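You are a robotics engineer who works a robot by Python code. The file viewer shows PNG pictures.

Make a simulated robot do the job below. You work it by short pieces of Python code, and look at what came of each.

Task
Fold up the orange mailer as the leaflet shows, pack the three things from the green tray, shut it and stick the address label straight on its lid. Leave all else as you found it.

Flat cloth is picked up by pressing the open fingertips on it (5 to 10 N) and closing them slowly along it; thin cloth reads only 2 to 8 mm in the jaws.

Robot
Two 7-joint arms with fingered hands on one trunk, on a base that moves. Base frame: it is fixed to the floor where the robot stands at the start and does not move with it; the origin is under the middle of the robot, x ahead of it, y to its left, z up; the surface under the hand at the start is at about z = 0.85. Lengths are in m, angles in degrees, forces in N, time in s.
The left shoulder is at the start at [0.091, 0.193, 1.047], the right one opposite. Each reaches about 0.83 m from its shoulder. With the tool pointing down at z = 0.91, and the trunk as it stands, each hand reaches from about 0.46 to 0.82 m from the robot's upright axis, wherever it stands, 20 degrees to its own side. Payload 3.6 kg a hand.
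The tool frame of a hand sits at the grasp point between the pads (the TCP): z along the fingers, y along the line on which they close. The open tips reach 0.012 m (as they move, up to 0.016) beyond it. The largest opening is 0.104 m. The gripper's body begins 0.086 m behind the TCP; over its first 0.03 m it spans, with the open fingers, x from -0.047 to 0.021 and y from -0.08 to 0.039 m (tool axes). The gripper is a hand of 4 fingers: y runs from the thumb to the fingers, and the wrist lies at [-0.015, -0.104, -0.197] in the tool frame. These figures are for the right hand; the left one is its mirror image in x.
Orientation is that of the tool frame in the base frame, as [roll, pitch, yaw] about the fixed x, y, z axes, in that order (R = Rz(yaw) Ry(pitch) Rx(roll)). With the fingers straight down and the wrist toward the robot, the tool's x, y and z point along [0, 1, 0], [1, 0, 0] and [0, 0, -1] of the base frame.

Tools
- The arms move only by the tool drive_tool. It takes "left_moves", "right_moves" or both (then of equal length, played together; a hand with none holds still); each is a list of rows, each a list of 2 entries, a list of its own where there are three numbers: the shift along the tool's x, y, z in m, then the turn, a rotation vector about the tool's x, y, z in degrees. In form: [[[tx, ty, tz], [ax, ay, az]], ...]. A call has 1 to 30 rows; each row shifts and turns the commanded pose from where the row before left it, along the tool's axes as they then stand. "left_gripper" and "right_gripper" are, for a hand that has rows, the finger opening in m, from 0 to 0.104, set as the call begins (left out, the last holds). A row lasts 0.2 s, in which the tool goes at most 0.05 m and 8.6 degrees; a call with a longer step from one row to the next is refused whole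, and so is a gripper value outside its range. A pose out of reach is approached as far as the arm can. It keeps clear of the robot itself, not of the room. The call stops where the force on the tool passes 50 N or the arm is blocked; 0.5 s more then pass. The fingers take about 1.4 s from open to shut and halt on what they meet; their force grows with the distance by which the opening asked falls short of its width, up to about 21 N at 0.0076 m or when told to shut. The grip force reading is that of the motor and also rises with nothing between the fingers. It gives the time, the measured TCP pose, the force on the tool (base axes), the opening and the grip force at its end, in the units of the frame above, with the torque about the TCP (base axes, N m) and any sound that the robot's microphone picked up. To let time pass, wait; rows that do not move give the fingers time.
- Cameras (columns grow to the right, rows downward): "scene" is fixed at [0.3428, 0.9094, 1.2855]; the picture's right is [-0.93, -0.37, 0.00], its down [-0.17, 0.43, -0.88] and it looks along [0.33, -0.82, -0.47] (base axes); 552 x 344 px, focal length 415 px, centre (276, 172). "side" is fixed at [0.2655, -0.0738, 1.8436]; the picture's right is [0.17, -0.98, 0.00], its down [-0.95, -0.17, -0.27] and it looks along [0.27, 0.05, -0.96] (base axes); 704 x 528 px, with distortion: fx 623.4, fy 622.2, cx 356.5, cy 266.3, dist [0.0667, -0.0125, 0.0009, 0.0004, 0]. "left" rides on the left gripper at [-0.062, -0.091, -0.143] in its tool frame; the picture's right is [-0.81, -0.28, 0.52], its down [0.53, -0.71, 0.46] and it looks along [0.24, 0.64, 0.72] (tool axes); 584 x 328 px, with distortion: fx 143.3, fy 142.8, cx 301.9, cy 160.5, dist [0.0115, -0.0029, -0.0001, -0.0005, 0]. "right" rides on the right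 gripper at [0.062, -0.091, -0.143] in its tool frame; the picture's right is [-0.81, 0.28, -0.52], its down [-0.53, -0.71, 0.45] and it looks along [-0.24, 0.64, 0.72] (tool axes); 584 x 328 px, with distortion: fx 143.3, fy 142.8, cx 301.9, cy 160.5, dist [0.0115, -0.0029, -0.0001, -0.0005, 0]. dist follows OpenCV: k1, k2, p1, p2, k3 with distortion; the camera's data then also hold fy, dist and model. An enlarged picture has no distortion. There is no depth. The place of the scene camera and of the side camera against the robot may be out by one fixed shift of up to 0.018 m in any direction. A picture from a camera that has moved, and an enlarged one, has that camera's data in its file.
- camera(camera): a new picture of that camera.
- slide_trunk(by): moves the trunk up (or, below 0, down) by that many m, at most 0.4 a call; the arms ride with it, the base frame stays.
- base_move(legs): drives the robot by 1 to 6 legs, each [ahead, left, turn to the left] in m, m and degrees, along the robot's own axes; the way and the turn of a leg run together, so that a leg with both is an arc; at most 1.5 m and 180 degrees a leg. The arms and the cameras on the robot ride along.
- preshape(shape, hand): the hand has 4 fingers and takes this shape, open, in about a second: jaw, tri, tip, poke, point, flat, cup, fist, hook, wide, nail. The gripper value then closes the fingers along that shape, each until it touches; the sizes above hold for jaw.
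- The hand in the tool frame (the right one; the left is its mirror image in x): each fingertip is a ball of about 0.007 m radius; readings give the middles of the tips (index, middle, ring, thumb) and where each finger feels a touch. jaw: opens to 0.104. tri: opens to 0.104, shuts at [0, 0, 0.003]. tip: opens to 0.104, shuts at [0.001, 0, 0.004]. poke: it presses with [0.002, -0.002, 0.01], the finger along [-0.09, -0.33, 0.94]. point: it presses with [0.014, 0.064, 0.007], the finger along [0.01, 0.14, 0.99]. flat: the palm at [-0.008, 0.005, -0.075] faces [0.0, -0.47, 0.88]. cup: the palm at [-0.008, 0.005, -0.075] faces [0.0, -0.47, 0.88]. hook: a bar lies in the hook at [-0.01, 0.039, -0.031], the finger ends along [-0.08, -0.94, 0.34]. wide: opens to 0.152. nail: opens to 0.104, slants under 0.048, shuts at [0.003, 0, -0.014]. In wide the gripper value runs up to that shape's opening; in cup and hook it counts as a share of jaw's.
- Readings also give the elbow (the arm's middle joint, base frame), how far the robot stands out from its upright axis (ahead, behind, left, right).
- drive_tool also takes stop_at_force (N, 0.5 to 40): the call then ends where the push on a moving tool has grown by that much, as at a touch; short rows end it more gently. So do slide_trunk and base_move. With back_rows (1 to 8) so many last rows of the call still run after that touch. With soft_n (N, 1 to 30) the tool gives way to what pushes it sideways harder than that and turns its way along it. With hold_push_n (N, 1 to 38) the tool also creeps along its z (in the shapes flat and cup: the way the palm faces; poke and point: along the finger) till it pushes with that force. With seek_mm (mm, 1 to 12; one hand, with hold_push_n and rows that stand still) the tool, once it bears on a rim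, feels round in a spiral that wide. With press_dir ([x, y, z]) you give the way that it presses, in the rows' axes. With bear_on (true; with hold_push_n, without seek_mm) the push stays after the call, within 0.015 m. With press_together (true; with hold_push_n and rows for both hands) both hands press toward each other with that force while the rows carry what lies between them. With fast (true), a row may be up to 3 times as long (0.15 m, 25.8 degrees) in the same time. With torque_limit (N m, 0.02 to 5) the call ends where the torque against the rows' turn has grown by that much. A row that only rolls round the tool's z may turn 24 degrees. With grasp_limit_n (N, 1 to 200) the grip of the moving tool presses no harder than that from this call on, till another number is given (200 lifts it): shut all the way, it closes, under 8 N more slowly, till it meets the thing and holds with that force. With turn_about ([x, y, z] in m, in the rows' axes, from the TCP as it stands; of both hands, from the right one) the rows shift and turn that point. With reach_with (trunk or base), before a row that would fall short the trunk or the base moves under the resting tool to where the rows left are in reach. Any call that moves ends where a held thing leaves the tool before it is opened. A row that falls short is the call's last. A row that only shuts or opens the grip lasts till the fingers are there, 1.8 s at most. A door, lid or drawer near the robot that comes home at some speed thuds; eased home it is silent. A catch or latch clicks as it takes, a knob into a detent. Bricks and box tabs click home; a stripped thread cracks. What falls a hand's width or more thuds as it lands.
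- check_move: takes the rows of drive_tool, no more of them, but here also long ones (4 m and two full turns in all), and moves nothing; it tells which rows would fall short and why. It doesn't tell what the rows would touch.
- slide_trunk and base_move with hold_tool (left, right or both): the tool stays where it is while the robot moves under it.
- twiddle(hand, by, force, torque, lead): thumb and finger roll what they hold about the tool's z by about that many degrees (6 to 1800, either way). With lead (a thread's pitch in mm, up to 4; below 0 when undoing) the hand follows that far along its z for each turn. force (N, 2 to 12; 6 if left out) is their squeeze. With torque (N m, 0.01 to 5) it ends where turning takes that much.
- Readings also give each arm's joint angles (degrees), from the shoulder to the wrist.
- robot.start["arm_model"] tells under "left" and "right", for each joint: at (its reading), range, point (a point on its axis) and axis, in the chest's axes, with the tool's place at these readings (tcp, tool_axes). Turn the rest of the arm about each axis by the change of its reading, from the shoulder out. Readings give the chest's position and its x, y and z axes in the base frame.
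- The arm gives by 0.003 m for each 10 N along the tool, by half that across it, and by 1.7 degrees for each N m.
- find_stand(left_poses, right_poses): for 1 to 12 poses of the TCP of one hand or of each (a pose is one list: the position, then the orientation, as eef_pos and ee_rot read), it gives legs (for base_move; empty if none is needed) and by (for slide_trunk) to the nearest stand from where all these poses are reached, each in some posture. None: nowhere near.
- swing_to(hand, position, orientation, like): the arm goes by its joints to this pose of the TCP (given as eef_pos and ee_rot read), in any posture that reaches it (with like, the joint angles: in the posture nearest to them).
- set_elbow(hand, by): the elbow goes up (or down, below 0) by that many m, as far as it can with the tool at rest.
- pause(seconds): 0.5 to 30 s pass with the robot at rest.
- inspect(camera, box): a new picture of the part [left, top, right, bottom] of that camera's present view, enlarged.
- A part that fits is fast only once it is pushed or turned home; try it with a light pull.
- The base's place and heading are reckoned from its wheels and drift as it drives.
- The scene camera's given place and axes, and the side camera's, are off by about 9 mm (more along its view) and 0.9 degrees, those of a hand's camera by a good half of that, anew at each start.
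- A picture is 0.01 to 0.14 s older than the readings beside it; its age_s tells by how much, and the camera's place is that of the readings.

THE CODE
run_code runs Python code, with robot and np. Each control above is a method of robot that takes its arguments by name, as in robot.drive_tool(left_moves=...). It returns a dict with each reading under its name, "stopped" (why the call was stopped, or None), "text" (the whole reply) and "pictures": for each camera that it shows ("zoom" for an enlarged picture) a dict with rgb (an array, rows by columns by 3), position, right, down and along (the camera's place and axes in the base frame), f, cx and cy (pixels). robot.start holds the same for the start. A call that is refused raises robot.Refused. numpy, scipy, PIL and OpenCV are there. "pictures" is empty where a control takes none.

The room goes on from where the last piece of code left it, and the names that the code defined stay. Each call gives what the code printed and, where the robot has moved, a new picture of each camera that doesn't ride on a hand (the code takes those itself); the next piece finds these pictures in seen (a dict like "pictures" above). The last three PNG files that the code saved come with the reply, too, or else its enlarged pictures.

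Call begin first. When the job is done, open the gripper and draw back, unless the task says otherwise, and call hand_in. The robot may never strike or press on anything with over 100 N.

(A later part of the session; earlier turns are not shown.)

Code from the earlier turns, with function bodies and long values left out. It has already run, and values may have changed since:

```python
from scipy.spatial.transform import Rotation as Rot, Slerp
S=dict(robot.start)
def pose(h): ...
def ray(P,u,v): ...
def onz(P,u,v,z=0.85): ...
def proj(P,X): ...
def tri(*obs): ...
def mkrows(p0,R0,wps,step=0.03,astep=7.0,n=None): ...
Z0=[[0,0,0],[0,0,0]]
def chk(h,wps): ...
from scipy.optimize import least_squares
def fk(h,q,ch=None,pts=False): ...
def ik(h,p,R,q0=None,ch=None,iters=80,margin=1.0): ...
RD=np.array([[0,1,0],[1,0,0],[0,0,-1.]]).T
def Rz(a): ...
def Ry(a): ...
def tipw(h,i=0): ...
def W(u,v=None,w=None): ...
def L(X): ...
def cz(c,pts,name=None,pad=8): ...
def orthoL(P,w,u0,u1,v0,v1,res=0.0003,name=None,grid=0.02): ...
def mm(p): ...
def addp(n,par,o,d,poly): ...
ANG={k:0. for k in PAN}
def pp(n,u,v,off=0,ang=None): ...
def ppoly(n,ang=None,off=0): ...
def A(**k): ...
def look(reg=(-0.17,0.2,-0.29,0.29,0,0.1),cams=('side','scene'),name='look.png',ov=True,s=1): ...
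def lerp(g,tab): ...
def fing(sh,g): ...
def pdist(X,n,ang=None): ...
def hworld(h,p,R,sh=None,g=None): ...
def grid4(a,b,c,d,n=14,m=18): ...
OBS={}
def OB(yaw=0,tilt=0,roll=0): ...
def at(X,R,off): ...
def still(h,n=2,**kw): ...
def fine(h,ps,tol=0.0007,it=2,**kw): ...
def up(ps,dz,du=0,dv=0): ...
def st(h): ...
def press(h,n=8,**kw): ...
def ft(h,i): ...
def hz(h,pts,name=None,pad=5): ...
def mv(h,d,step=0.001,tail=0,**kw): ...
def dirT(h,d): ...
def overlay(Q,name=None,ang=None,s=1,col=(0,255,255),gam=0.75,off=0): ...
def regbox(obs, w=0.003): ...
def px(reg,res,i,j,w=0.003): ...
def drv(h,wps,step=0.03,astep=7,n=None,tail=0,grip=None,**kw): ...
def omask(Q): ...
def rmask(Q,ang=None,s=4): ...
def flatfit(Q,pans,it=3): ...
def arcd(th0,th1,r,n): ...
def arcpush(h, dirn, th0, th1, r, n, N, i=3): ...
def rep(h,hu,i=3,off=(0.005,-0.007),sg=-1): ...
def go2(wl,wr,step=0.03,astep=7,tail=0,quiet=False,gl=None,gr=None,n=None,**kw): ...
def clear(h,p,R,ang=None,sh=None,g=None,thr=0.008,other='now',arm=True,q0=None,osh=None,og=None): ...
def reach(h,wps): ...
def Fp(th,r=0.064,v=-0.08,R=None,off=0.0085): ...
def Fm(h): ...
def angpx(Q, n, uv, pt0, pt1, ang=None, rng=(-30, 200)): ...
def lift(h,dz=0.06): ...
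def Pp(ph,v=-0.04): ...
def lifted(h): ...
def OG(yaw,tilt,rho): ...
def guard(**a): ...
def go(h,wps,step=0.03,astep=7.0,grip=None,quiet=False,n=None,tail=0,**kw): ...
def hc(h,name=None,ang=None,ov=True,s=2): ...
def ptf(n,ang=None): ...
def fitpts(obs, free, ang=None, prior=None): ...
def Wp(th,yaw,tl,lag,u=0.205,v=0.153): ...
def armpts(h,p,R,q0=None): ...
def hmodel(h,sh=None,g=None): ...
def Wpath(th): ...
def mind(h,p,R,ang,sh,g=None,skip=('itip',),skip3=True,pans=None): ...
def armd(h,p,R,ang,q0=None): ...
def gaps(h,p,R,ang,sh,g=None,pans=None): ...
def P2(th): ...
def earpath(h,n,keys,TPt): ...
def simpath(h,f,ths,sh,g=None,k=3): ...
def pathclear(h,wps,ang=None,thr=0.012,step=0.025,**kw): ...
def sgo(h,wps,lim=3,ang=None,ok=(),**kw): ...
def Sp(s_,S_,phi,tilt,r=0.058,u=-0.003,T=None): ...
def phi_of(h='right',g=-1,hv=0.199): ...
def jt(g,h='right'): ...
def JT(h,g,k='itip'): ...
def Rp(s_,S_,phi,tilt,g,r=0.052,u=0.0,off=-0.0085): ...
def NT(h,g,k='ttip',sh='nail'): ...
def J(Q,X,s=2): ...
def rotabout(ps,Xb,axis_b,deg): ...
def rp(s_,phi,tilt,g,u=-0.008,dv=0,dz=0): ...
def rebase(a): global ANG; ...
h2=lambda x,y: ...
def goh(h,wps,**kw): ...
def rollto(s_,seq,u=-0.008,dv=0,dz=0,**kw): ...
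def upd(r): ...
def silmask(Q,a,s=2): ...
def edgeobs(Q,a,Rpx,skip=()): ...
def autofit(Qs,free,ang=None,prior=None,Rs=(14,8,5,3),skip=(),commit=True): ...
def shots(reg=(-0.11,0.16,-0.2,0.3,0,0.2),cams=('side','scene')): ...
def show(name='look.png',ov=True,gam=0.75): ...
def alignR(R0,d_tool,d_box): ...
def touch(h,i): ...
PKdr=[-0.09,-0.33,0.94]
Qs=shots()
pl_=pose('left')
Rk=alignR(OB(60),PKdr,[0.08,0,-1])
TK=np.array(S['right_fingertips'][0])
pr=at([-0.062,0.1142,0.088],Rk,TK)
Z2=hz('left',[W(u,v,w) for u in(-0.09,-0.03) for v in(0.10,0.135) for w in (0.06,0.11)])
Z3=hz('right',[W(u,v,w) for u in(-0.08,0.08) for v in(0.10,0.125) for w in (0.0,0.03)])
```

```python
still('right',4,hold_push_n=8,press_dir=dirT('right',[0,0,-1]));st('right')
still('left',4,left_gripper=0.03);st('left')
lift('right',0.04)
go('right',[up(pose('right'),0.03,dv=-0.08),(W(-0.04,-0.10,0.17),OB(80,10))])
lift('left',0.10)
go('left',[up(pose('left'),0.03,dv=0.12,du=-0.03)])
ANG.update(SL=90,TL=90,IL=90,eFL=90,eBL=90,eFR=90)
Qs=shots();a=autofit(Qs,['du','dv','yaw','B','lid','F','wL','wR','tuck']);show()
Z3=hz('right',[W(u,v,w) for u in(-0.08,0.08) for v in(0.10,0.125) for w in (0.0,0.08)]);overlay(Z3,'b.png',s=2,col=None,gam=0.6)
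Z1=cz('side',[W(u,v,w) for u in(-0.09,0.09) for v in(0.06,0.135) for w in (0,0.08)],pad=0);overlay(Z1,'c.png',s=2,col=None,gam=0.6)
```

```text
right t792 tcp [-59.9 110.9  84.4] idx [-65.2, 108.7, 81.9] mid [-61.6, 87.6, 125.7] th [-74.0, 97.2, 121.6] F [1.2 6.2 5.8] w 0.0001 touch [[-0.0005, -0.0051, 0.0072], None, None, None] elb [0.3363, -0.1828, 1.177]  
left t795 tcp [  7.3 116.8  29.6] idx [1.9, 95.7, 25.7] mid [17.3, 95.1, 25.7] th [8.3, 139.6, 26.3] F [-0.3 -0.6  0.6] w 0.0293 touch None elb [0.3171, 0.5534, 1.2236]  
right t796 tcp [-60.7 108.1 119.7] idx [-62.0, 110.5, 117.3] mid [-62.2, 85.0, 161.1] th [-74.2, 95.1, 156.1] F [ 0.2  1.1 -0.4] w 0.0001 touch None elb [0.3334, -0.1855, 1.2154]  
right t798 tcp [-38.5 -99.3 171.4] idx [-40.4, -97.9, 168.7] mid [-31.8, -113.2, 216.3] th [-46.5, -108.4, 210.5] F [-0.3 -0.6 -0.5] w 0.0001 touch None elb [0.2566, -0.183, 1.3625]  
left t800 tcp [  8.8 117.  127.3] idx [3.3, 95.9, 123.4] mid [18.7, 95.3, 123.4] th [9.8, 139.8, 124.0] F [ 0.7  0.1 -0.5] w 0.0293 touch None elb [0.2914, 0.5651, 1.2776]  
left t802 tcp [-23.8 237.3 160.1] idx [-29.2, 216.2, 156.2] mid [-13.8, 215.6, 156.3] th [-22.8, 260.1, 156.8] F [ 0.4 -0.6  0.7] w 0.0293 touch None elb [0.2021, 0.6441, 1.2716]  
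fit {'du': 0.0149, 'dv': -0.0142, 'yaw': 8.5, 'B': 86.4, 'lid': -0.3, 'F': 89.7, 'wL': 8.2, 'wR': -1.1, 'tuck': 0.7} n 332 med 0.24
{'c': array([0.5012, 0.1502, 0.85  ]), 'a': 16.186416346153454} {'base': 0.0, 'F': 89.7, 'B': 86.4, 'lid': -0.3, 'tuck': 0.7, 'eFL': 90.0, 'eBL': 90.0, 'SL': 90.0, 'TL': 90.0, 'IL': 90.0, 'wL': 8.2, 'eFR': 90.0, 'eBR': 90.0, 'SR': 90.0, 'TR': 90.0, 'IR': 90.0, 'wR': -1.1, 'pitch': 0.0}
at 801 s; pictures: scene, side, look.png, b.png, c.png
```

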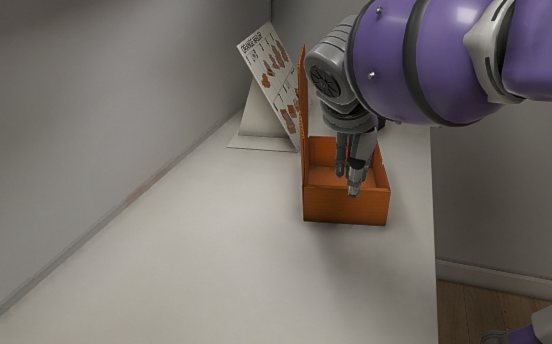

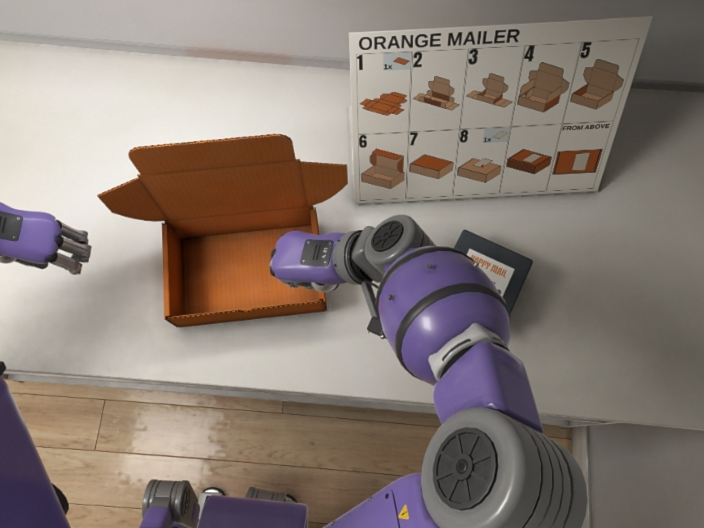

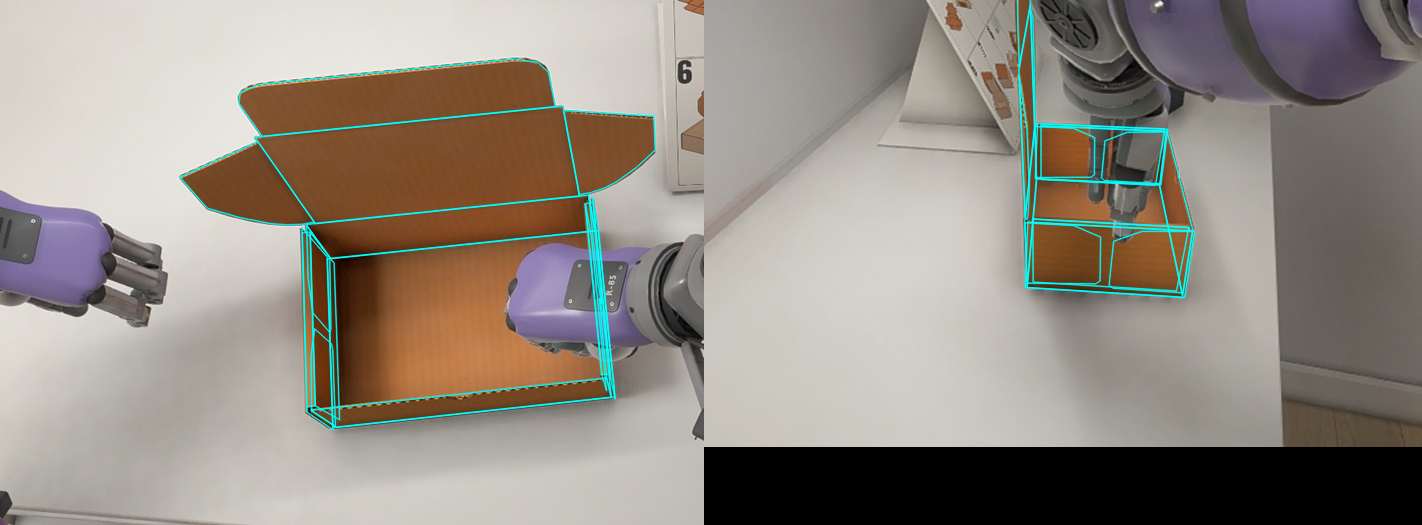

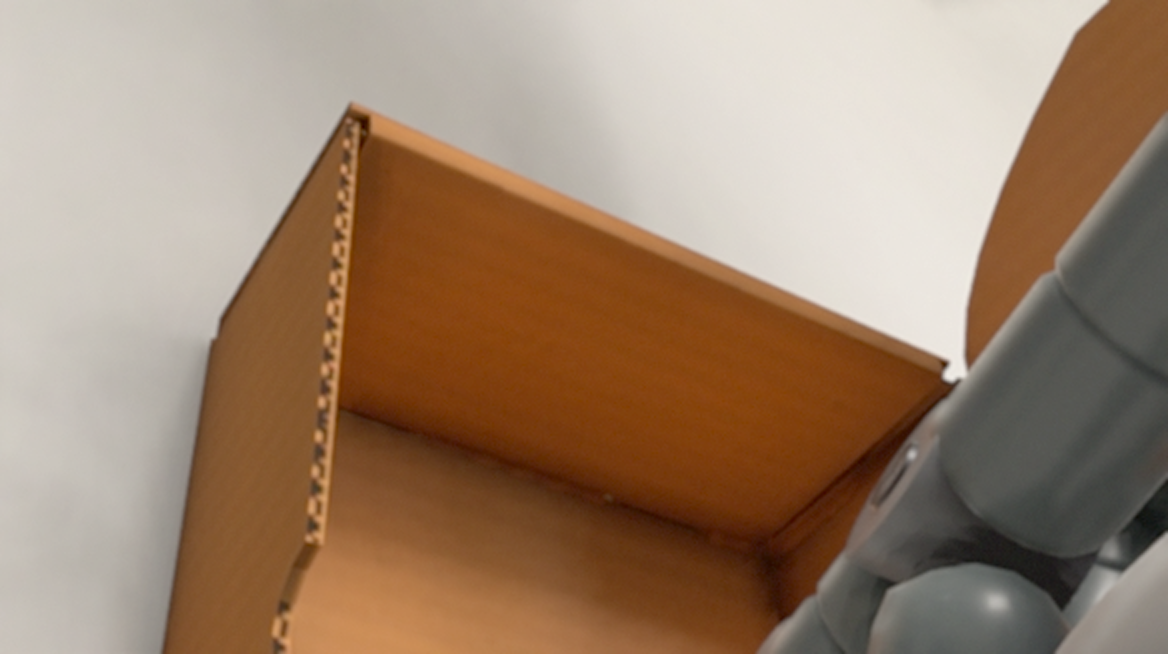

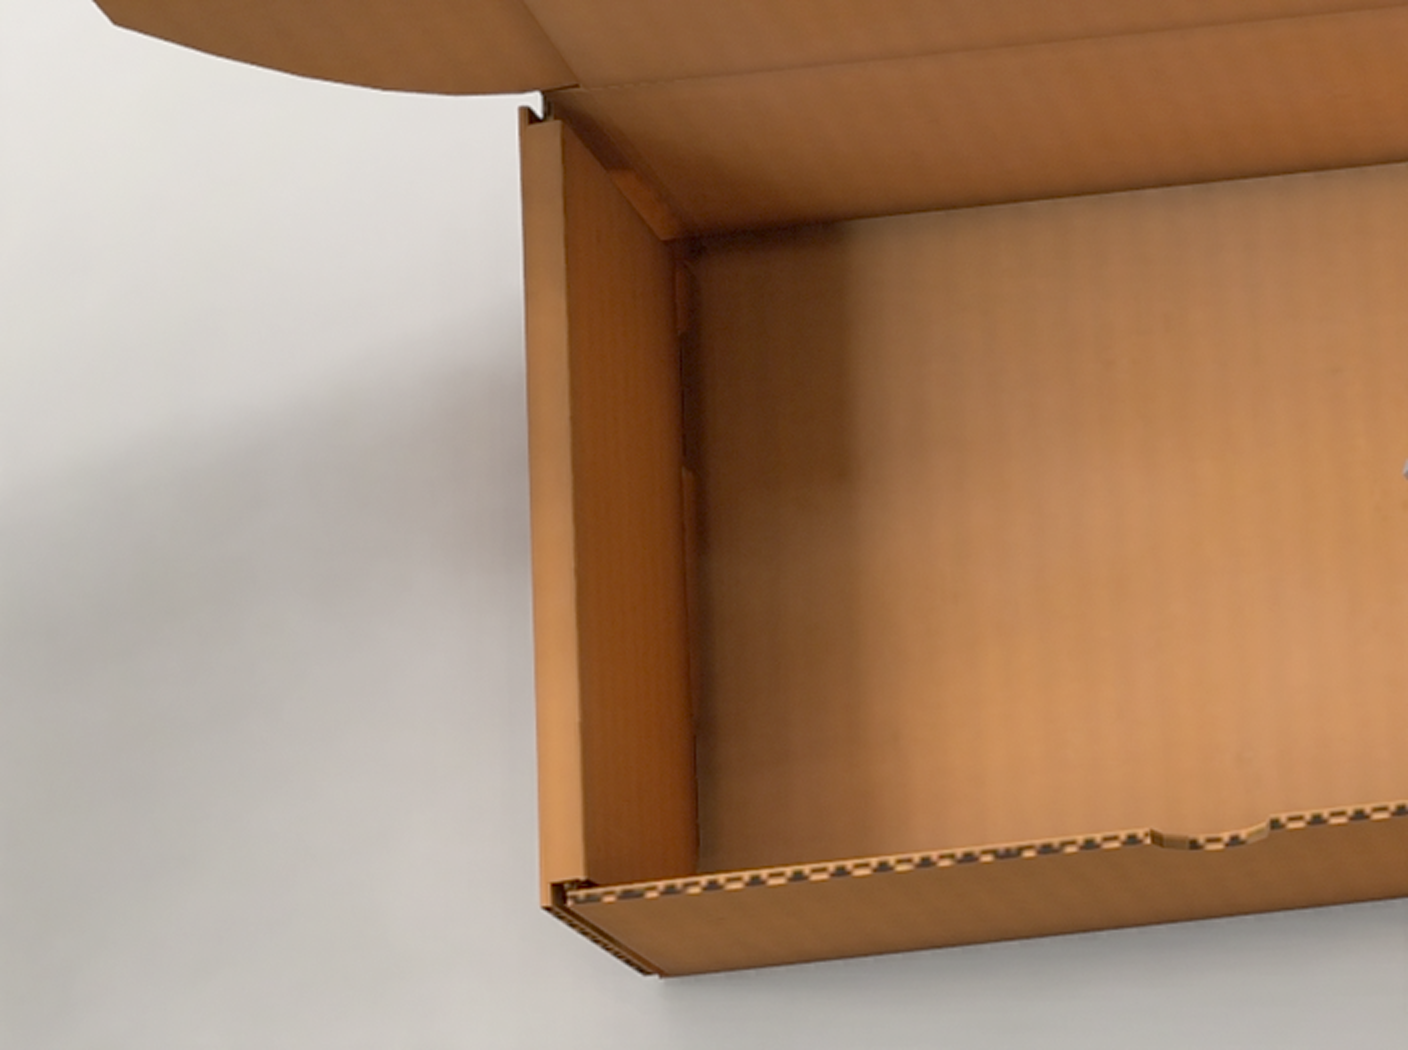

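```python
def OW(yaw=0,tilt=0): return Rz(yaw)@Ry(-tilt)@RD
print(OBS['tray'][0].min(0),OBS['tray'][0].max(0),OBS['tray'][1])
pv=(np.array([0.44,0.66,1.02]),OW(10,0))
print(clear('left',*pv),np.round(ik('left',*pv)[0]));reach('left',[(np.array([0.44,0.55,1.03]),OW(-35)),pv])
sgo('left',[(np.array([0.44,0.55,1.03]),OW(-35)),pv],grip=0.104,lim=10)
T1=hc('left','h.png',ov=False)
```

```text
[0.3897 0.6459 0.877 ] [0.6535 0.9141 0.877 ] 0.015
IK81 [-65.  86.  97.  95. -77.  56. 171.]
left every row is in reach
path left {}
left t805 tcp [ 85.8 506.3 169.4] idx [143.6, 494.1, 165.8] mid [145.5, 510.8, 165.5] th [25.8, 512.4, 168.1] F [0.1 0.9 1.1] w 0.0995 touch None elb [0.1228, 0.5926, 1.3975]
at 805 s; pictures: scene, side, h.png
```

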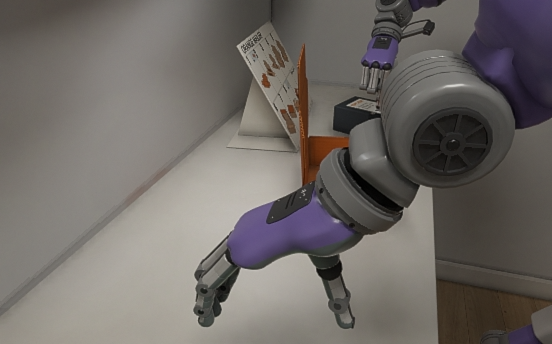

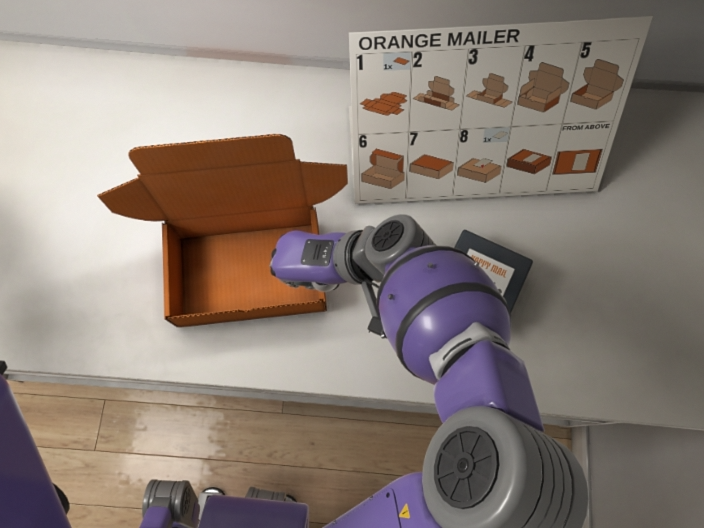

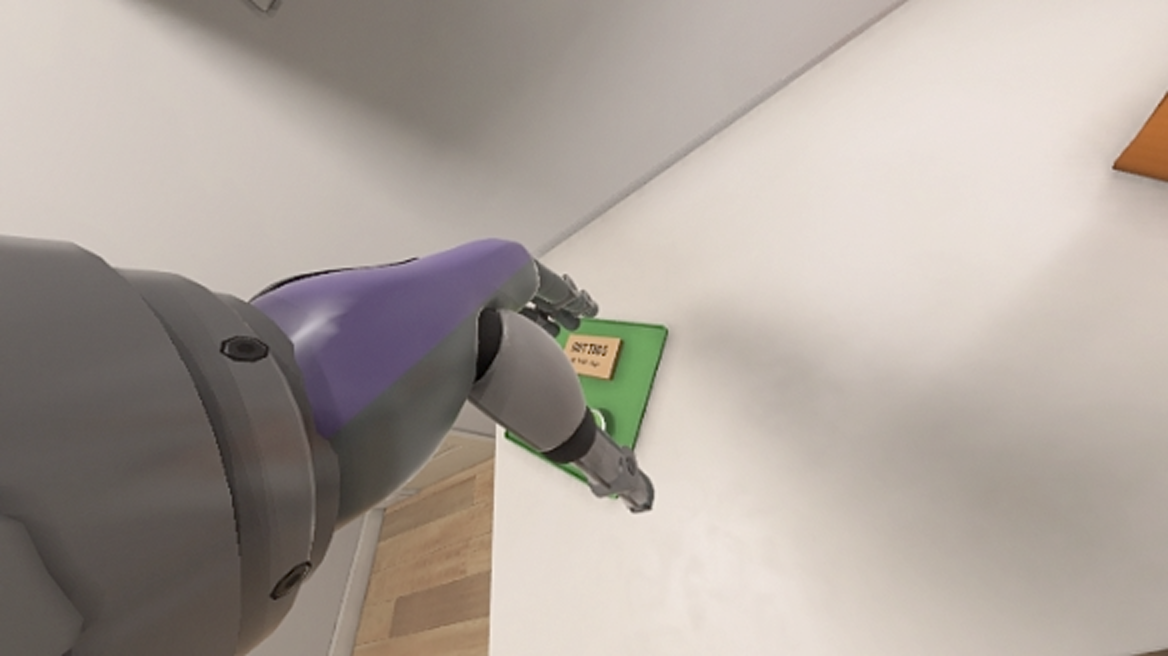

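```python
print(S['left_joint angles'],S['chest position'])
pv=(np.array([0.41,0.82,1.0]),OW(65,0))
print(clear('left',*pv),np.round(ik('left',*pv)[0]))
if reach('left',[pv]):
    sgo('left',[pv],grip=0.03,lim=10)
    T1=hc('left','h.png',ov=False)
    TP_=[[x,y,z] for x,y in((0.553,0.646),(0.39,0.746),(0.49,0.914),(0.65,0.81)) for z in(0.85,0.9)]
    T1z=hz('left',TP_,'z.png',pad=2)
```

```text
[14.5, 141.3, -24.3, 109.6, -34.0, 10.1, 173.5] [0.0523, 0.1922, 1.1832]
IK41 [ -4. 146. -41.  93.  16.   4. 171.]
left left hand would fall short: row 1 (row 1: joint 2, 7 at its end (1 is at the shoulder); short by 0.125 m and 42.0 degrees; another posture of the arm reaches the last pose; with reach_with the robot looks for a place from which the rows are in reach)
at 805 s; pictures: scene, side
```

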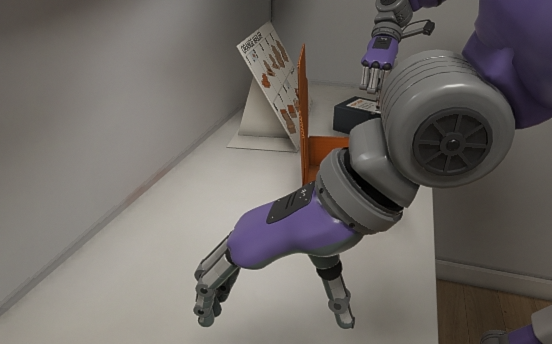

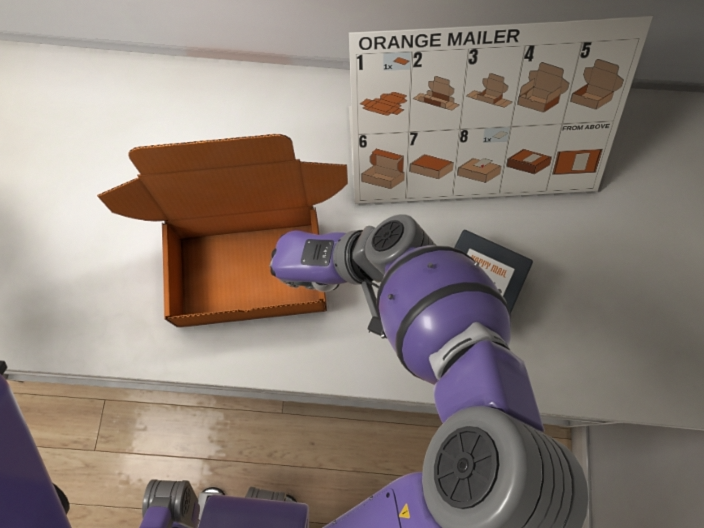

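```python
rng=np.array(robot.start['arm_model']['left']['range'])
def sols(h,ps,n=30,seed=0):
    rg=np.array(robot.start['arm_model'][h]['range']);r_=np.random.default_rng(seed);out=[]
    for i in range(n):
        q0=r_.uniform(rg[:,0]*0.9,rg[:,1]*0.9);q,e=ik(h,*ps,q0)[:2]
        if e<0.002:
            _,_,Xa,ra,Na=armpts(h,*ps,q);out.append((float(np.minimum(q-rg[:,0],rg[:,1]-q).min()),np.round(q),np.round(Xa[0],3)))
    out.sort(key=lambda x:-x[0]);return out
for o in sols('left',(np.array([0.44,0.70,1.02]),OW(10,0)))[:14]:print(o)
```

```text
code9:34: RuntimeWarning: divide by zero encountered in scalar divide
  s=min(1,12/np.abs(dq).max());q=np.clip(q+s*dq,lo,hi)
(32.92899771951296, array([-33.,  87.,  70., 103.,  80., -64.,  18.]), array([0.052, 0.542, 1.173]))
(25.165544627776498, array([ 25., 122., -19., 103., 110., -28.,  14.]), array([0.063, 0.522, 1.251]))
(19.986116152227694, array([-46.,  87.,  82., 103.,  80., -63.,  18.]), array([0.052, 0.542, 1.174]))
(19.40052692320731, array([ 151.,    0.,  114.,  103.,  -79.,  -65., -101.]), array([0.189, 0.409, 1.254]))
(18.614126832053667, array([136.,  -4., 100., 103., 111.,  80.,  83.]), array([0.205, 0.399, 1.221]))
(11.621565842634283, array([  43.,  102.,  -18.,  103.,  -91.,   50., -160.]), array([0.051, 0.539, 1.205]))
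(9.413061744552266, array([161.,   5., 123., 103.,  93.,  52.,  77.]), array([0.172, 0.421, 1.273]))
(9.082176834498227, array([  10.,   84.,   30.,  103., -103.,   68., -163.]), array([0.054, 0.542, 1.163]))
(8.901815204693065, array([ 14., 138., -27., 103., -20.,  14., 155.]), array([0.086, 0.497, 1.28 ]))
(8.171152451619065, array([  22.,   81.,   21.,  103., -105.,   71., -164.]), array([0.056, 0.541, 1.155]))
(4.4732974902892195, array([-62.,  87.,  97., 103.,  81., -62.,  18.]), array([0.052, 0.542, 1.176]))
(4.14597688847536, array([  37.,   71.,   16.,  103., -113.,   83., -168.]), array([0.067, 0.535, 1.13 ]))
(2.422827638417658, array([  10.,  145.,  -30.,  103., -161.,  -14.,  -58.]), array([0.098, 0.485, 1.287]))
(1.3313344963039242, array([ 97.,   2.,  63., 103., 147., 114., 110.]), array([0.202, 0.414, 1.126]))
at 805 s; pictures: none, as the robot has not moved
```

```python
def swing(h,ps,like):
    r=upd(robot.swing_to(hand=h,position=[float(x) for x in ps[0]],orientation=[float(x) for x in Rot.from_matrix(ps[1]).as_euler('xyz',degrees=True)],like=[float(x) for x in like]));st(h);print(S[h+'_joint angles']);return r
ps=(np.array([0.44,0.69,1.05]),OW(10,0))
q=ik('left',*ps,[0,98,30,103,88,-55,15])[0];print(np.round(q))
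q0=np.array(S['left_joint angles'])
for t in (0.25,0.5,0.75):
    p_,R_=fk('left',q0+(q-q0)*t)[:2];print(np.round(p_,3),np.round(R_[:,2],2))
swing('left',ps,q)
pv=(np.array([0.41,0.82,1.0]),OW(65,0))
if reach('left',[pv]):
    sgo('left',[pv],grip=0.03,lim=10)
    T1=hc('left','h.png',ov=False)
    TP_=[[x,y,z] for x,y in((0.553,0.646),(0.39,0.746),(0.49,0.914),(0.65,0.81)) for z in(0.85,0.9)]
    T1z=hz('left',TP_,'z.png',pad=2)
```

```text
[ 10.  87.  33. 104.  79. -71.  19.]
[0.547 0.633 1.078] [ 0.45 -0.   -0.89]
[0.57  0.683 1.119] [ 0.57  0.19 -0.8 ]
[0.521 0.721 1.09 ] [ 0.31  0.22 -0.92]
left t808 tcp [ 91.7 535.5 198.7] idx [149.5, 523.6, 195.6] mid [151.4, 540.3, 195.3] th [32.4, 541.9, 196.2] F [-0.3  0.5 -0.4] w 0.0995 touch None elb [0.0578, 0.6955, 1.1677]  
[15.3, 86.6, 27.8, 103.6, 78.8, -70.8, 18.8]
left every row is in reach
path left {}
left t811 tcp [ 99.5 671.4 150. ] idx [119.0, 683.5, 145.0] mid [105.0, 694.9, 146.2] th [83.6, 654.4, 147.6] F [-0.2  0.4 -1. ] w 0.0282 touch None elb [0.0671, 0.6988, 1.1871]
at 811 s; pictures: scene, side, h.png, z.png
```

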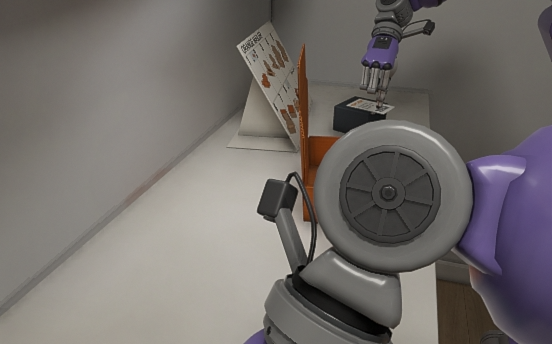

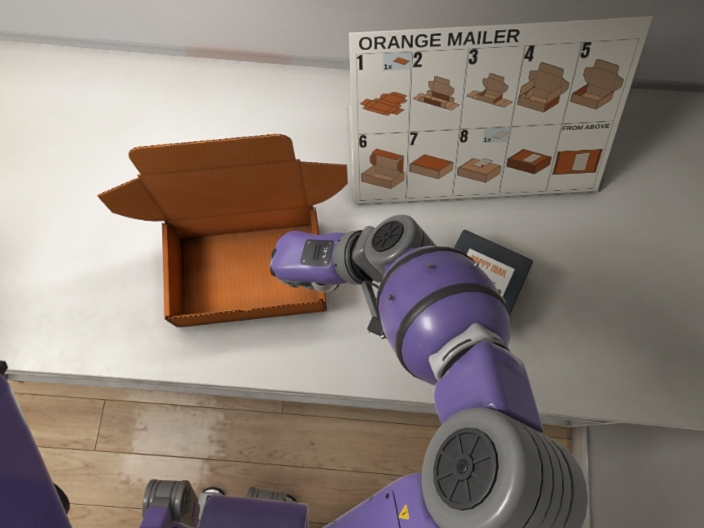

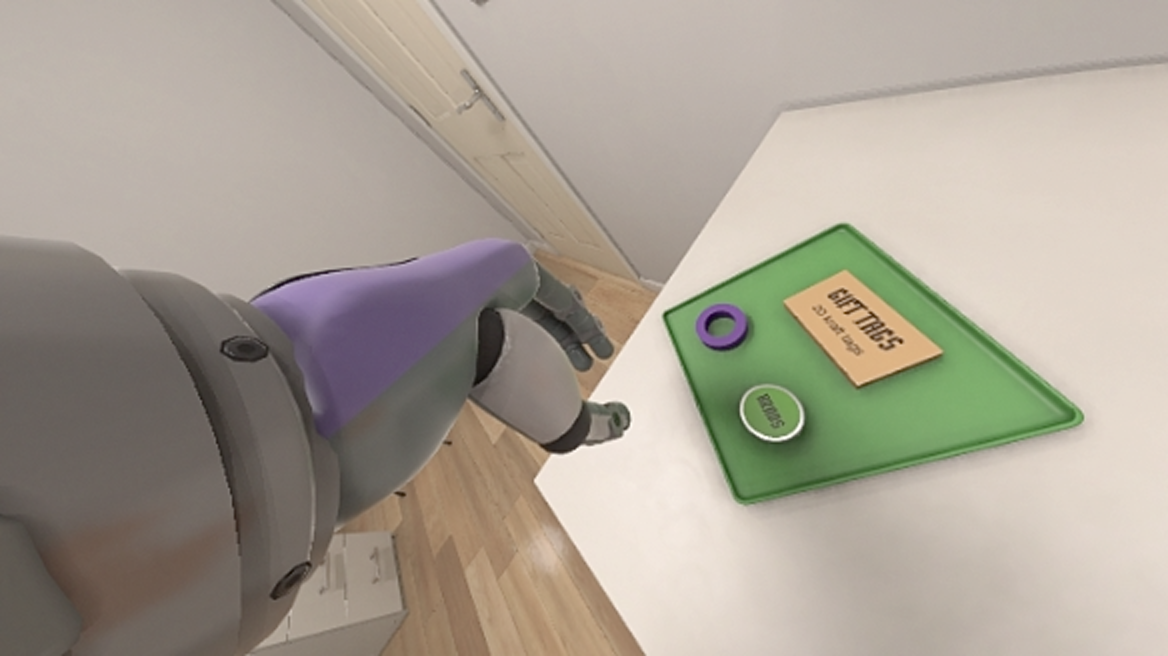

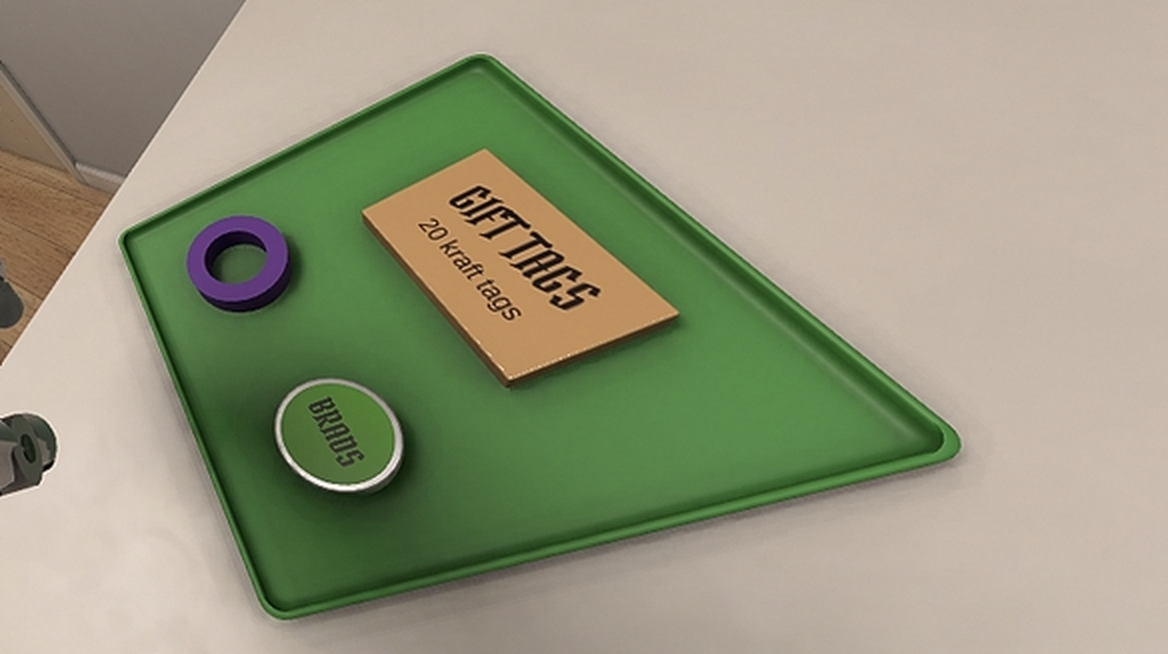

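```python
pv=(np.array([0.375,0.87,0.95]),OW(35,0))
if reach('left',[pv]):
    sgo('left',[(np.array([0.375,0.87,1.0]),OW(40,0)),pv],lim=10)
    T2c=hc('left',None)
    T2z=hz('left',TP_,'z.png',pad=2)
print(T1z['position'],T2z['position'])
```

```text
left every row is in reach
path left {}
left t812 tcp [ 79.2 725.  100.1] idx [102.2, 725.8, 95.3] mid [95.7, 742.7, 96.4] th [57.1, 718.0, 97.6] F [-0.4 -0.4  0.1] w 0.0282 touch None elb [0.0307, 0.682, 1.0889]  
[0.4319 0.717  1.1361] [0.3431 0.7668 1.0859]
at 812 s; pictures: scene, side, z.png
```

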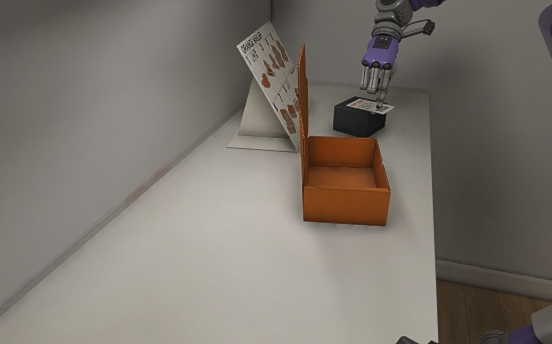

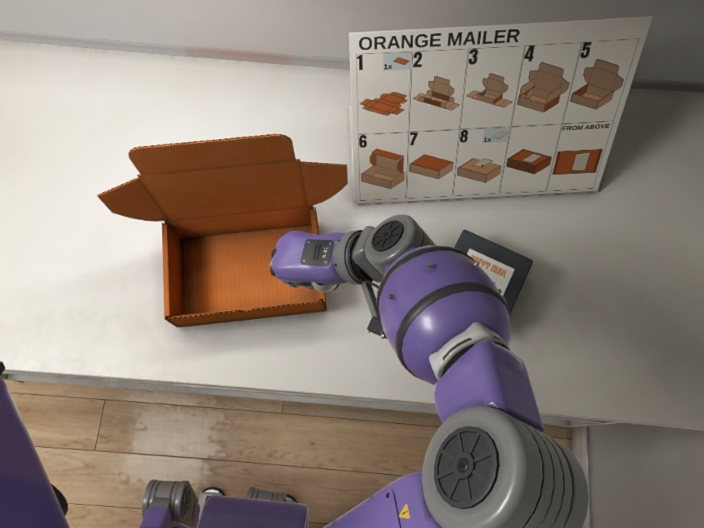

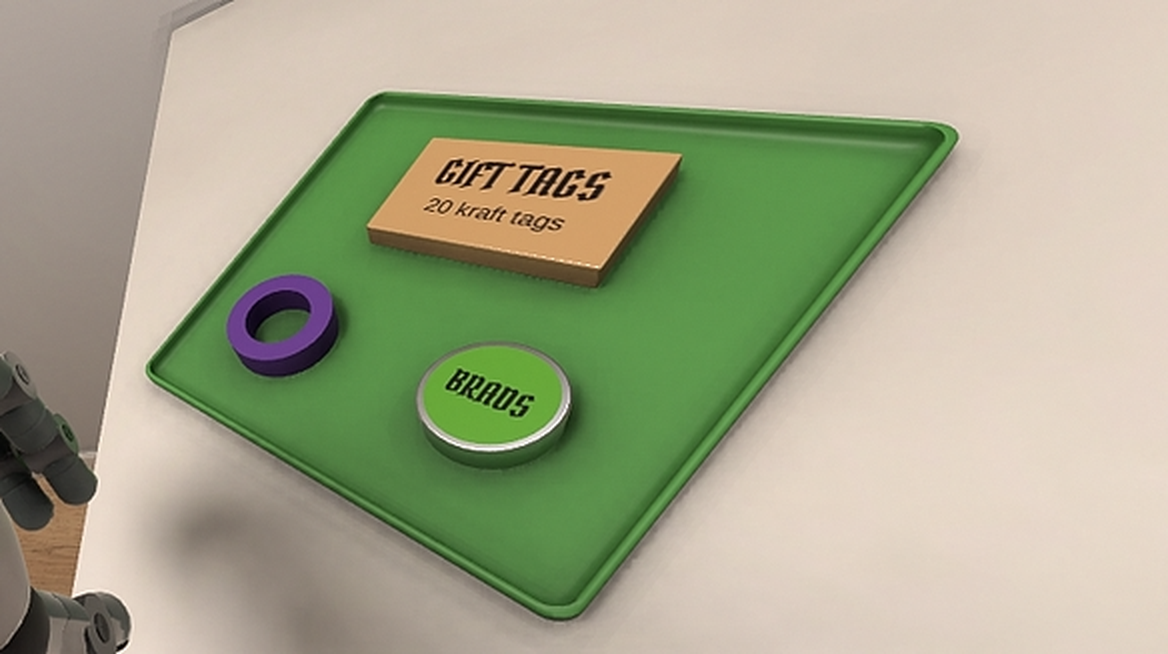

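```python
def t2(a,b): return tri((T1z,*h2(*a)),(T2z,*h2(*b)))
PK=[]
for a,b in (((486,149),(434,138)),((679,314),(683,154)),((508,380),(599,271)),((362,212),(367,227))):
    X,e=t2(a,b);PK.append(X);print(np.round(X,4),np.round(e,4))
PK=np.array(PK);print([round(np.linalg.norm(PK[i]-PK[(i+1)%4]),4) for i in range(4)],PK.mean(0))
print('pack bottom',t2((509,387),(598,287)),t2((364,221),(369,243)))
print('tray corners',[np.round(t2(a,b)[0],3) for a,b in (((482,57),(380,95)),((955,445),(952,131)),((277,612),(563,612)),((122,238),(150,370)))])
def circ(ptsA,ptsB):
    def f(x):
        return np.r_[[np.linalg.norm(onz(T1z,*h2(*p),x[2])[:2]-x[:2])-x[3] for p in ptsA],[np.linalg.norm(onz(T2z,*h2(*p),x[2])[:2]-x[:2])-x[3] for p in ptsB]]
    X0=tri((T1z,*h2(*np.mean(ptsA,0))),(T2z,*h2(*np.mean(ptsB,0))))[0]
    s=least_squares(f,np.r_[X0,0.02]);return s.x,np.round(s.fun*1000,1)
TIN,e=circ([(330,377),(404,443),(352,493),(274,428)],[(497,341),(573,394),(490,452),(416,398)]);print('tin',TIN,e)
ROLL,e=circ([(240,215),(289,255),(232,302),(186,262)],[(295,274),(334,310),(266,361),(226,325)]);print('roll',ROLL,e)
print(circ([(242,230),(270,255),(234,287),(205,262)],[(291,289),(316,310),(268,344),(245,323)]))
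for P_,c in(((492,467),TIN),((268,376),ROLL)):
    o,w=ray(T2z,*h2(*P_));ts=np.linspace(0.15,0.4,2000);X=o+np.outer(ts,w);d=np.linalg.norm(X[:,:2]-c[:2],axis=1)-c[3];i=np.where(d<0)[0];print(X[i[0]] if len(i) else d.min())
```

```text
[0.6095 0.7844 0.865 ] [0.0004 0.0004]
[0.5663 0.7073 0.8659] [0.0003 0.0003]
[0.52   0.7334 0.8642] [0.0004 0.0004]
[0.5621 0.8102 0.8652] [0.0003 0.0003]
[np.float64(0.0884), np.float64(0.0532), np.float64(0.0876), np.float64(0.054)] [0.5645 0.7588 0.8651]
pack bottom (array([0.5211, 0.7326, 0.8536]), [0.0004153385405106514, 0.000415338540510514]) (array([0.5642, 0.8113, 0.8525]), [0.00035623009124957373, 0.0003562300912494824])
tray corners [array([0.66, 0.81, 0.86]), array([0.56 , 0.648, 0.858]), array([0.399, 0.75 , 0.856]), array([0.498, 0.911, 0.86 ])]
tin [0.4682 0.7664 0.8695 0.0223] [ 0.5 -0.2 -0.2  0.3 -0.3  0.3  0.1 -0.5]
roll [0.5151 0.8447 0.8682 0.0242] [ 0.3 -0.3 -0.4  0.4 -0.2  0.5  0.  -0.4]
(array([0.515 , 0.8438, 0.8684, 0.0155]), array([ 0.6, -0.6, -0.1,  0. , -0.4,  0.7, -0.1, -0.1]))
[0.4459 0.7658 0.8572]
[0.4914 0.8494 0.8551]
at 812 s; pictures: none, as the robot has not moved
```

```python
go('right',[up(pose('right'),0.02,dv=-0.14,du=-0.01)])
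def stw(h):
    p,R=pose(h);print(h,'tcp',np.round(p,4),'tips',[np.round(p+R@np.array(t),4).tolist() for t in S[h+'_fingertips']],'F',S[h+'_wrist_force'],'w',S[h+'_gripper_width'],'g',S[h+'_grip_force'],S[h+'_touch'])
Rg=OW(-29.3);c=np.array([0.5645,0.7588,0.866])-Rg@np.array([0.005,0.0015,0])
sgo('left',[(np.array([0.45,0.80,1.0]),OW(10)),(c+[0,0,0.08],Rg)],grip=0.063,lim=5)
go('left',[(c+[0,0,0.02],Rg)]);fine('left',(c+[0,0,0.018],Rg));stw('left')
Z=hz('left',[c+[x,y,0] for x in(-0.07,0.07) for y in(-0.07,0.07)],'z.png',pad=2)
```

```text
right t814 tcp [ -78.5 -226.1  193. ] idx [-80.2, -224.4, 190.3] mid [-74.1, -240.9, 237.9] th [-87.9, -233.9, 232.1] F [ 0.1  0.7 -0.1] w 0.0001 touch None elb [0.2318, -0.2318, 1.3286]  
path left {'IK': 0}
Traceback (most recent call last):
  File "code162", line 5, in <module>
    sgo('left',[(np.array([0.45,0.80,1.0]),OW(10)),(c+[0,0,0.08],Rg)],grip=0.063,lim=5)
    ~~~^^^^^^^^^^^^^^^^^^^^^^^^^^^^^^^^^^^^^^^^^^^^^^^^^^^^^^^^^^^^^^^^^^^^^^^^^^^^^^^^
  File "code85", line 17, in sgo
    if bad: raise Exception('PATH %s'%bad)
            ^^^^^^^^^^^^^^^^^^^^^^^^^^^^^^
Exception: PATH {'IK': 0}
at 814 s; pictures: scene, side
```

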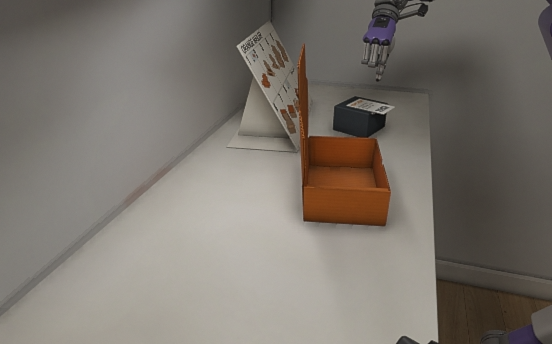

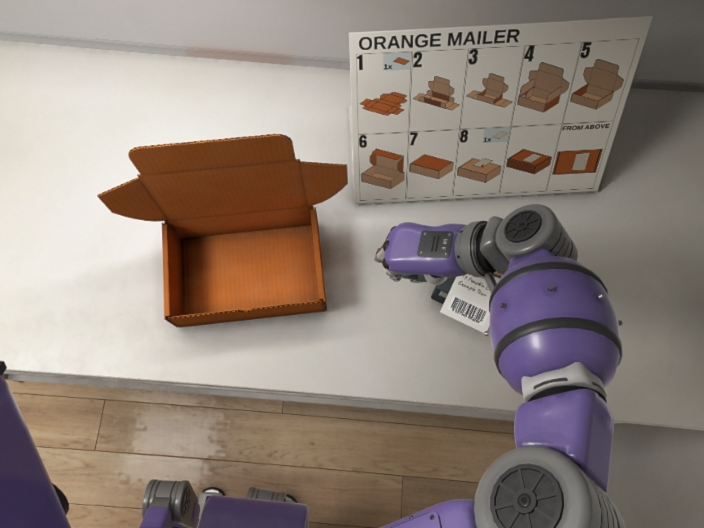

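```python
print(S['left_joint angles'])
for wps in ([(np.array([0.45,0.80,1.0]),OW(10)),(c+[0,0,0.08],Rg),(c,Rg)],):
    print(chk('left',wps)['text'][:700])
q=None
for ps in [(np.array([0.45,0.80,1.0]),OW(10)),(c+[0,0,0.08],Rg),(c,Rg)]:
    q,e,_=ik('left',*ps,q);print(np.round(q),e)
print(robot.find_stand(left_poses=[list(map(float,np.r_[c+[0,0,z],Rot.from_matrix(Rg).as_euler('xyz',degrees=True)])) for z in(0,0.05)])['text'][:400])
```

```text
[9.7, 71.5, 35.9, 82.4, 61.7, -67.4, 13.0]
left hand would fall short: row 2, 3 (row 2: the arm is stretched; short by 0.003 m and 1.0 degrees; the last pose is in reach with the trunk moved by -0.05 m; with reach_with the robot looks for a place from which the rows are in reach)
left fingertips at the last pose, as now bent (base frame): [[0.577, 0.738, 0.861], [0.585, 0.753, 0.862], [0.594, 0.766, 0.866], [0.54, 0.765, 0.864]]
[ 12.  98.   9.  78. 103. -49.  -7.] 2.1276323370428556e-05
[-62. 134.  53.  11. 163. -73. -78.] 0.0028233599684914473
[-65. 128.  53.  29. 163. -56. -80.] 0.015574898608501305
legs: [[0.0, 0.225, 0.0]]
by: -0.1
at 814 s; pictures: scene, side
```

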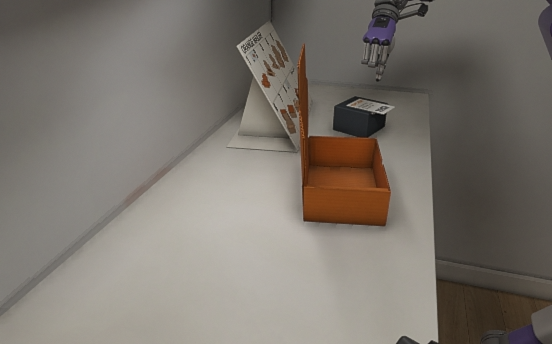

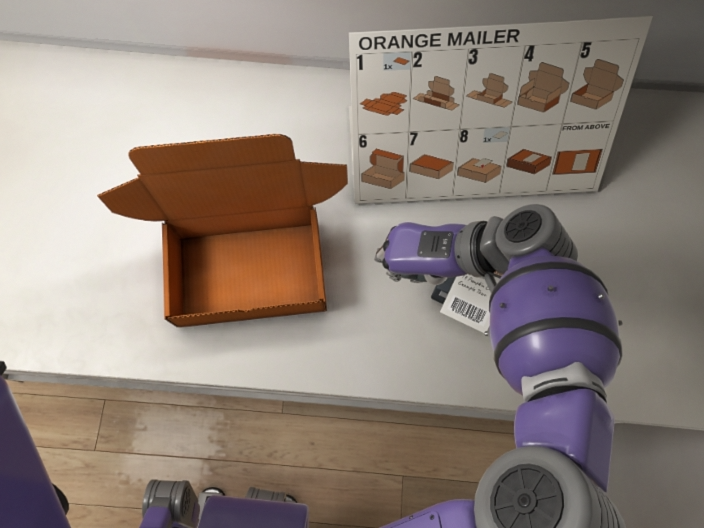

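```python
Rg=OW(60.7);c=np.array([0.5645,0.7588,0.866])-Rg@np.array([0.006,0.0,0])
sgo('left',[(np.array([0.45,0.80,1.0]),OW(50)),(c+[0,0,0.08],Rg)],grip=0.104,lim=5)
go('left',[(c+[0,0,0.02],Rg)]);fine('left',(c+[0,0,0.018],Rg));stw('left')
Z=hz('left',[c+[x,y,0] for x in(-0.07,0.07) for y in(-0.07,0.07)],'z.png',pad=2)
```

```text
path left {}
left t816 tcp [233.2 561.5  97.6] idx [279.1, 598.0, 94.9] mid [267.6, 610.6, 94.2] th [190.9, 519.0, 97.1] F [ 0.2 -0.2 -0.5] w 0.0973 touch None elb [0.2444, 0.6198, 1.2555]  
left t818 tcp [235.3 562.9  36.7] idx [281.1, 599.4, 34.3] mid [269.7, 612.0, 33.6] th [193.0, 520.4, 35.9] F [0.5 0.2 0.2] w 0.0973 touch None elb [0.2579, 0.6173, 1.2266]  
left tcp [0.5688 0.7561 0.8829] tips [[0.6032, 0.8036, 0.8805], [0.5887, 0.8127, 0.8798], [0.5744, 0.822, 0.884], [0.5395, 0.7039, 0.8821]] F [0.1, -0.6, 0.1] w 0.0973 g 0.0 None
at 819 s; pictures: scene, side, z.png
```

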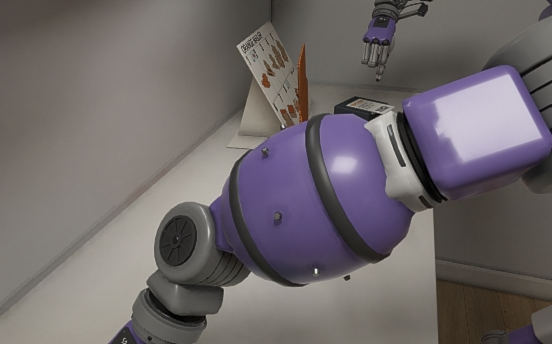

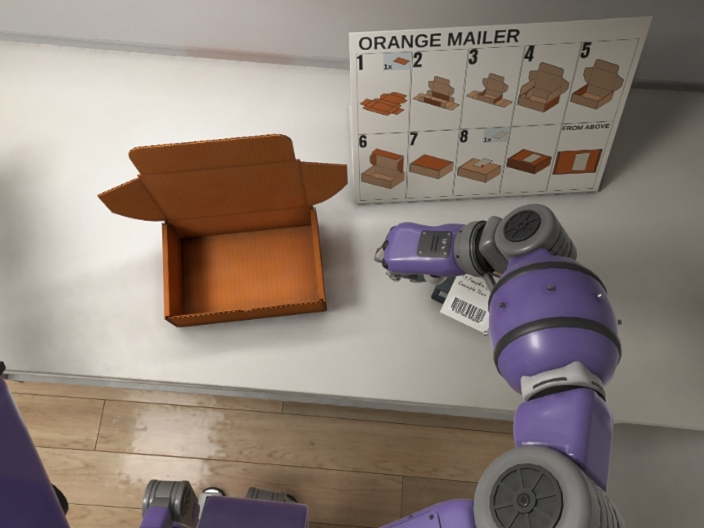

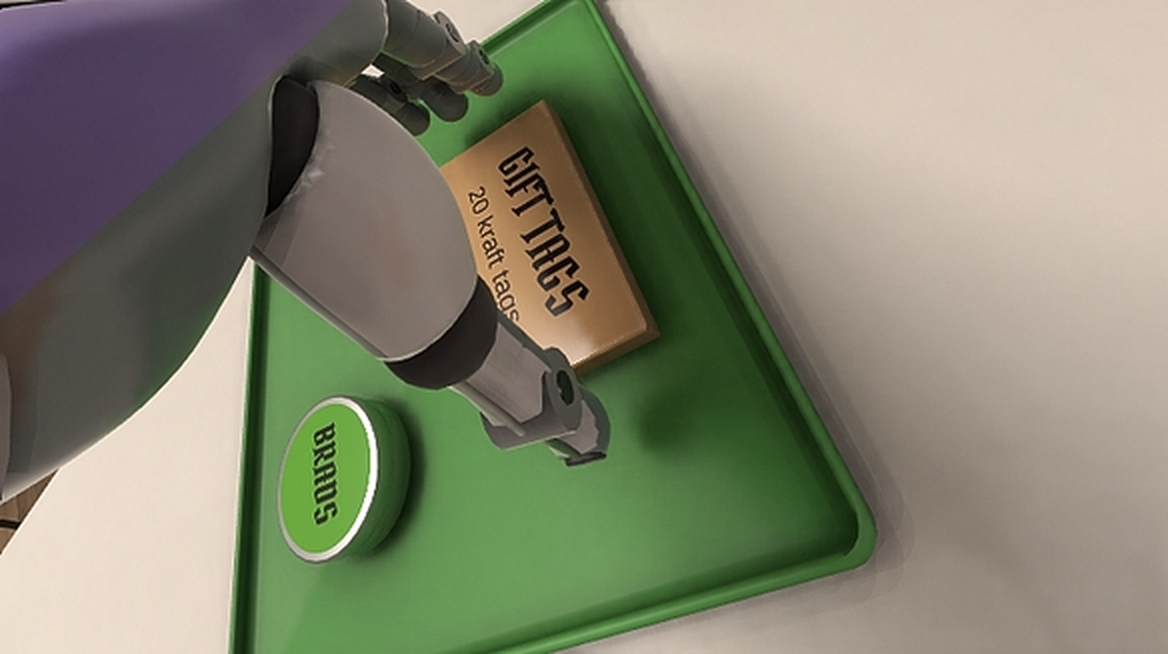

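```python
print(np.round(proj(Z,PK)*2))
def mvw(h,d,step=0.001,tail=0,**kw):
    p,R=pose(h);rows=mkrows(p,R,[(p+np.array(d,float),R)],step)+[Z0]*tail
    r=upd(robot.drive_tool(**{h+'_moves':rows},**kw));stw(h);print('  ',r['stopped']);return r
r=mvw('left',[0,0,-0.024],step=0.002,stop_at_force=3)
r=mvw('left',[0,0,0.0015],tail=1)
r=still('left',3,left_gripper=0.06,grasp_limit_n=9);stw('left')
Z=hz('left',[c+[x,y,0] for x in(-0.07,0.07) for y in(-0.07,0.07)],'z.png',pad=2)
```

```text
[[537. 102.]
 [636. 336.]
 [481. 415.]
 [425. 176.]]
left tcp [0.5693 0.7558 0.865 ] tips [[0.6037, 0.8033, 0.8627], [0.5892, 0.8133, 0.8619], [0.5749, 0.8217, 0.8662], [0.54, 0.7036, 0.8641]] F [0.3, -0.3, 0.9] w 0.0974 g 0.1 None
   stopped in row 11 (left hand): the force on the tool changed by as much as was asked; the commanded pose now lies on the row's line, as far along as the tool got
left tcp [0.5699 0.7547 0.8665] tips [[0.6043, 0.8022, 0.8641], [0.5892, 0.8109, 0.8626], [0.5755, 0.8206, 0.8676], [0.5406, 0.7025, 0.8657]] F [0.6, -0.3, -0.5] w 0.0968 g 0.0 None
   None
left tcp [0.57   0.7546 0.8667] tips [[0.6005, 0.7966, 0.8625], [0.5865, 0.8051, 0.8627], [0.5716, 0.8131, 0.8661], [0.546, 0.7127, 0.8636]] F [-0.4, 0.2, -0.6] w 0.0843 g 8.7 [[-0.0055, 0.0463, 0.0014], [0.0113, 0.0471, 0.0035], [0.0268, 0.0468, 0.0005], [0.0002, -0.0429, 0.0009]]
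at 826 s; pictures: scene, side, z.png
```

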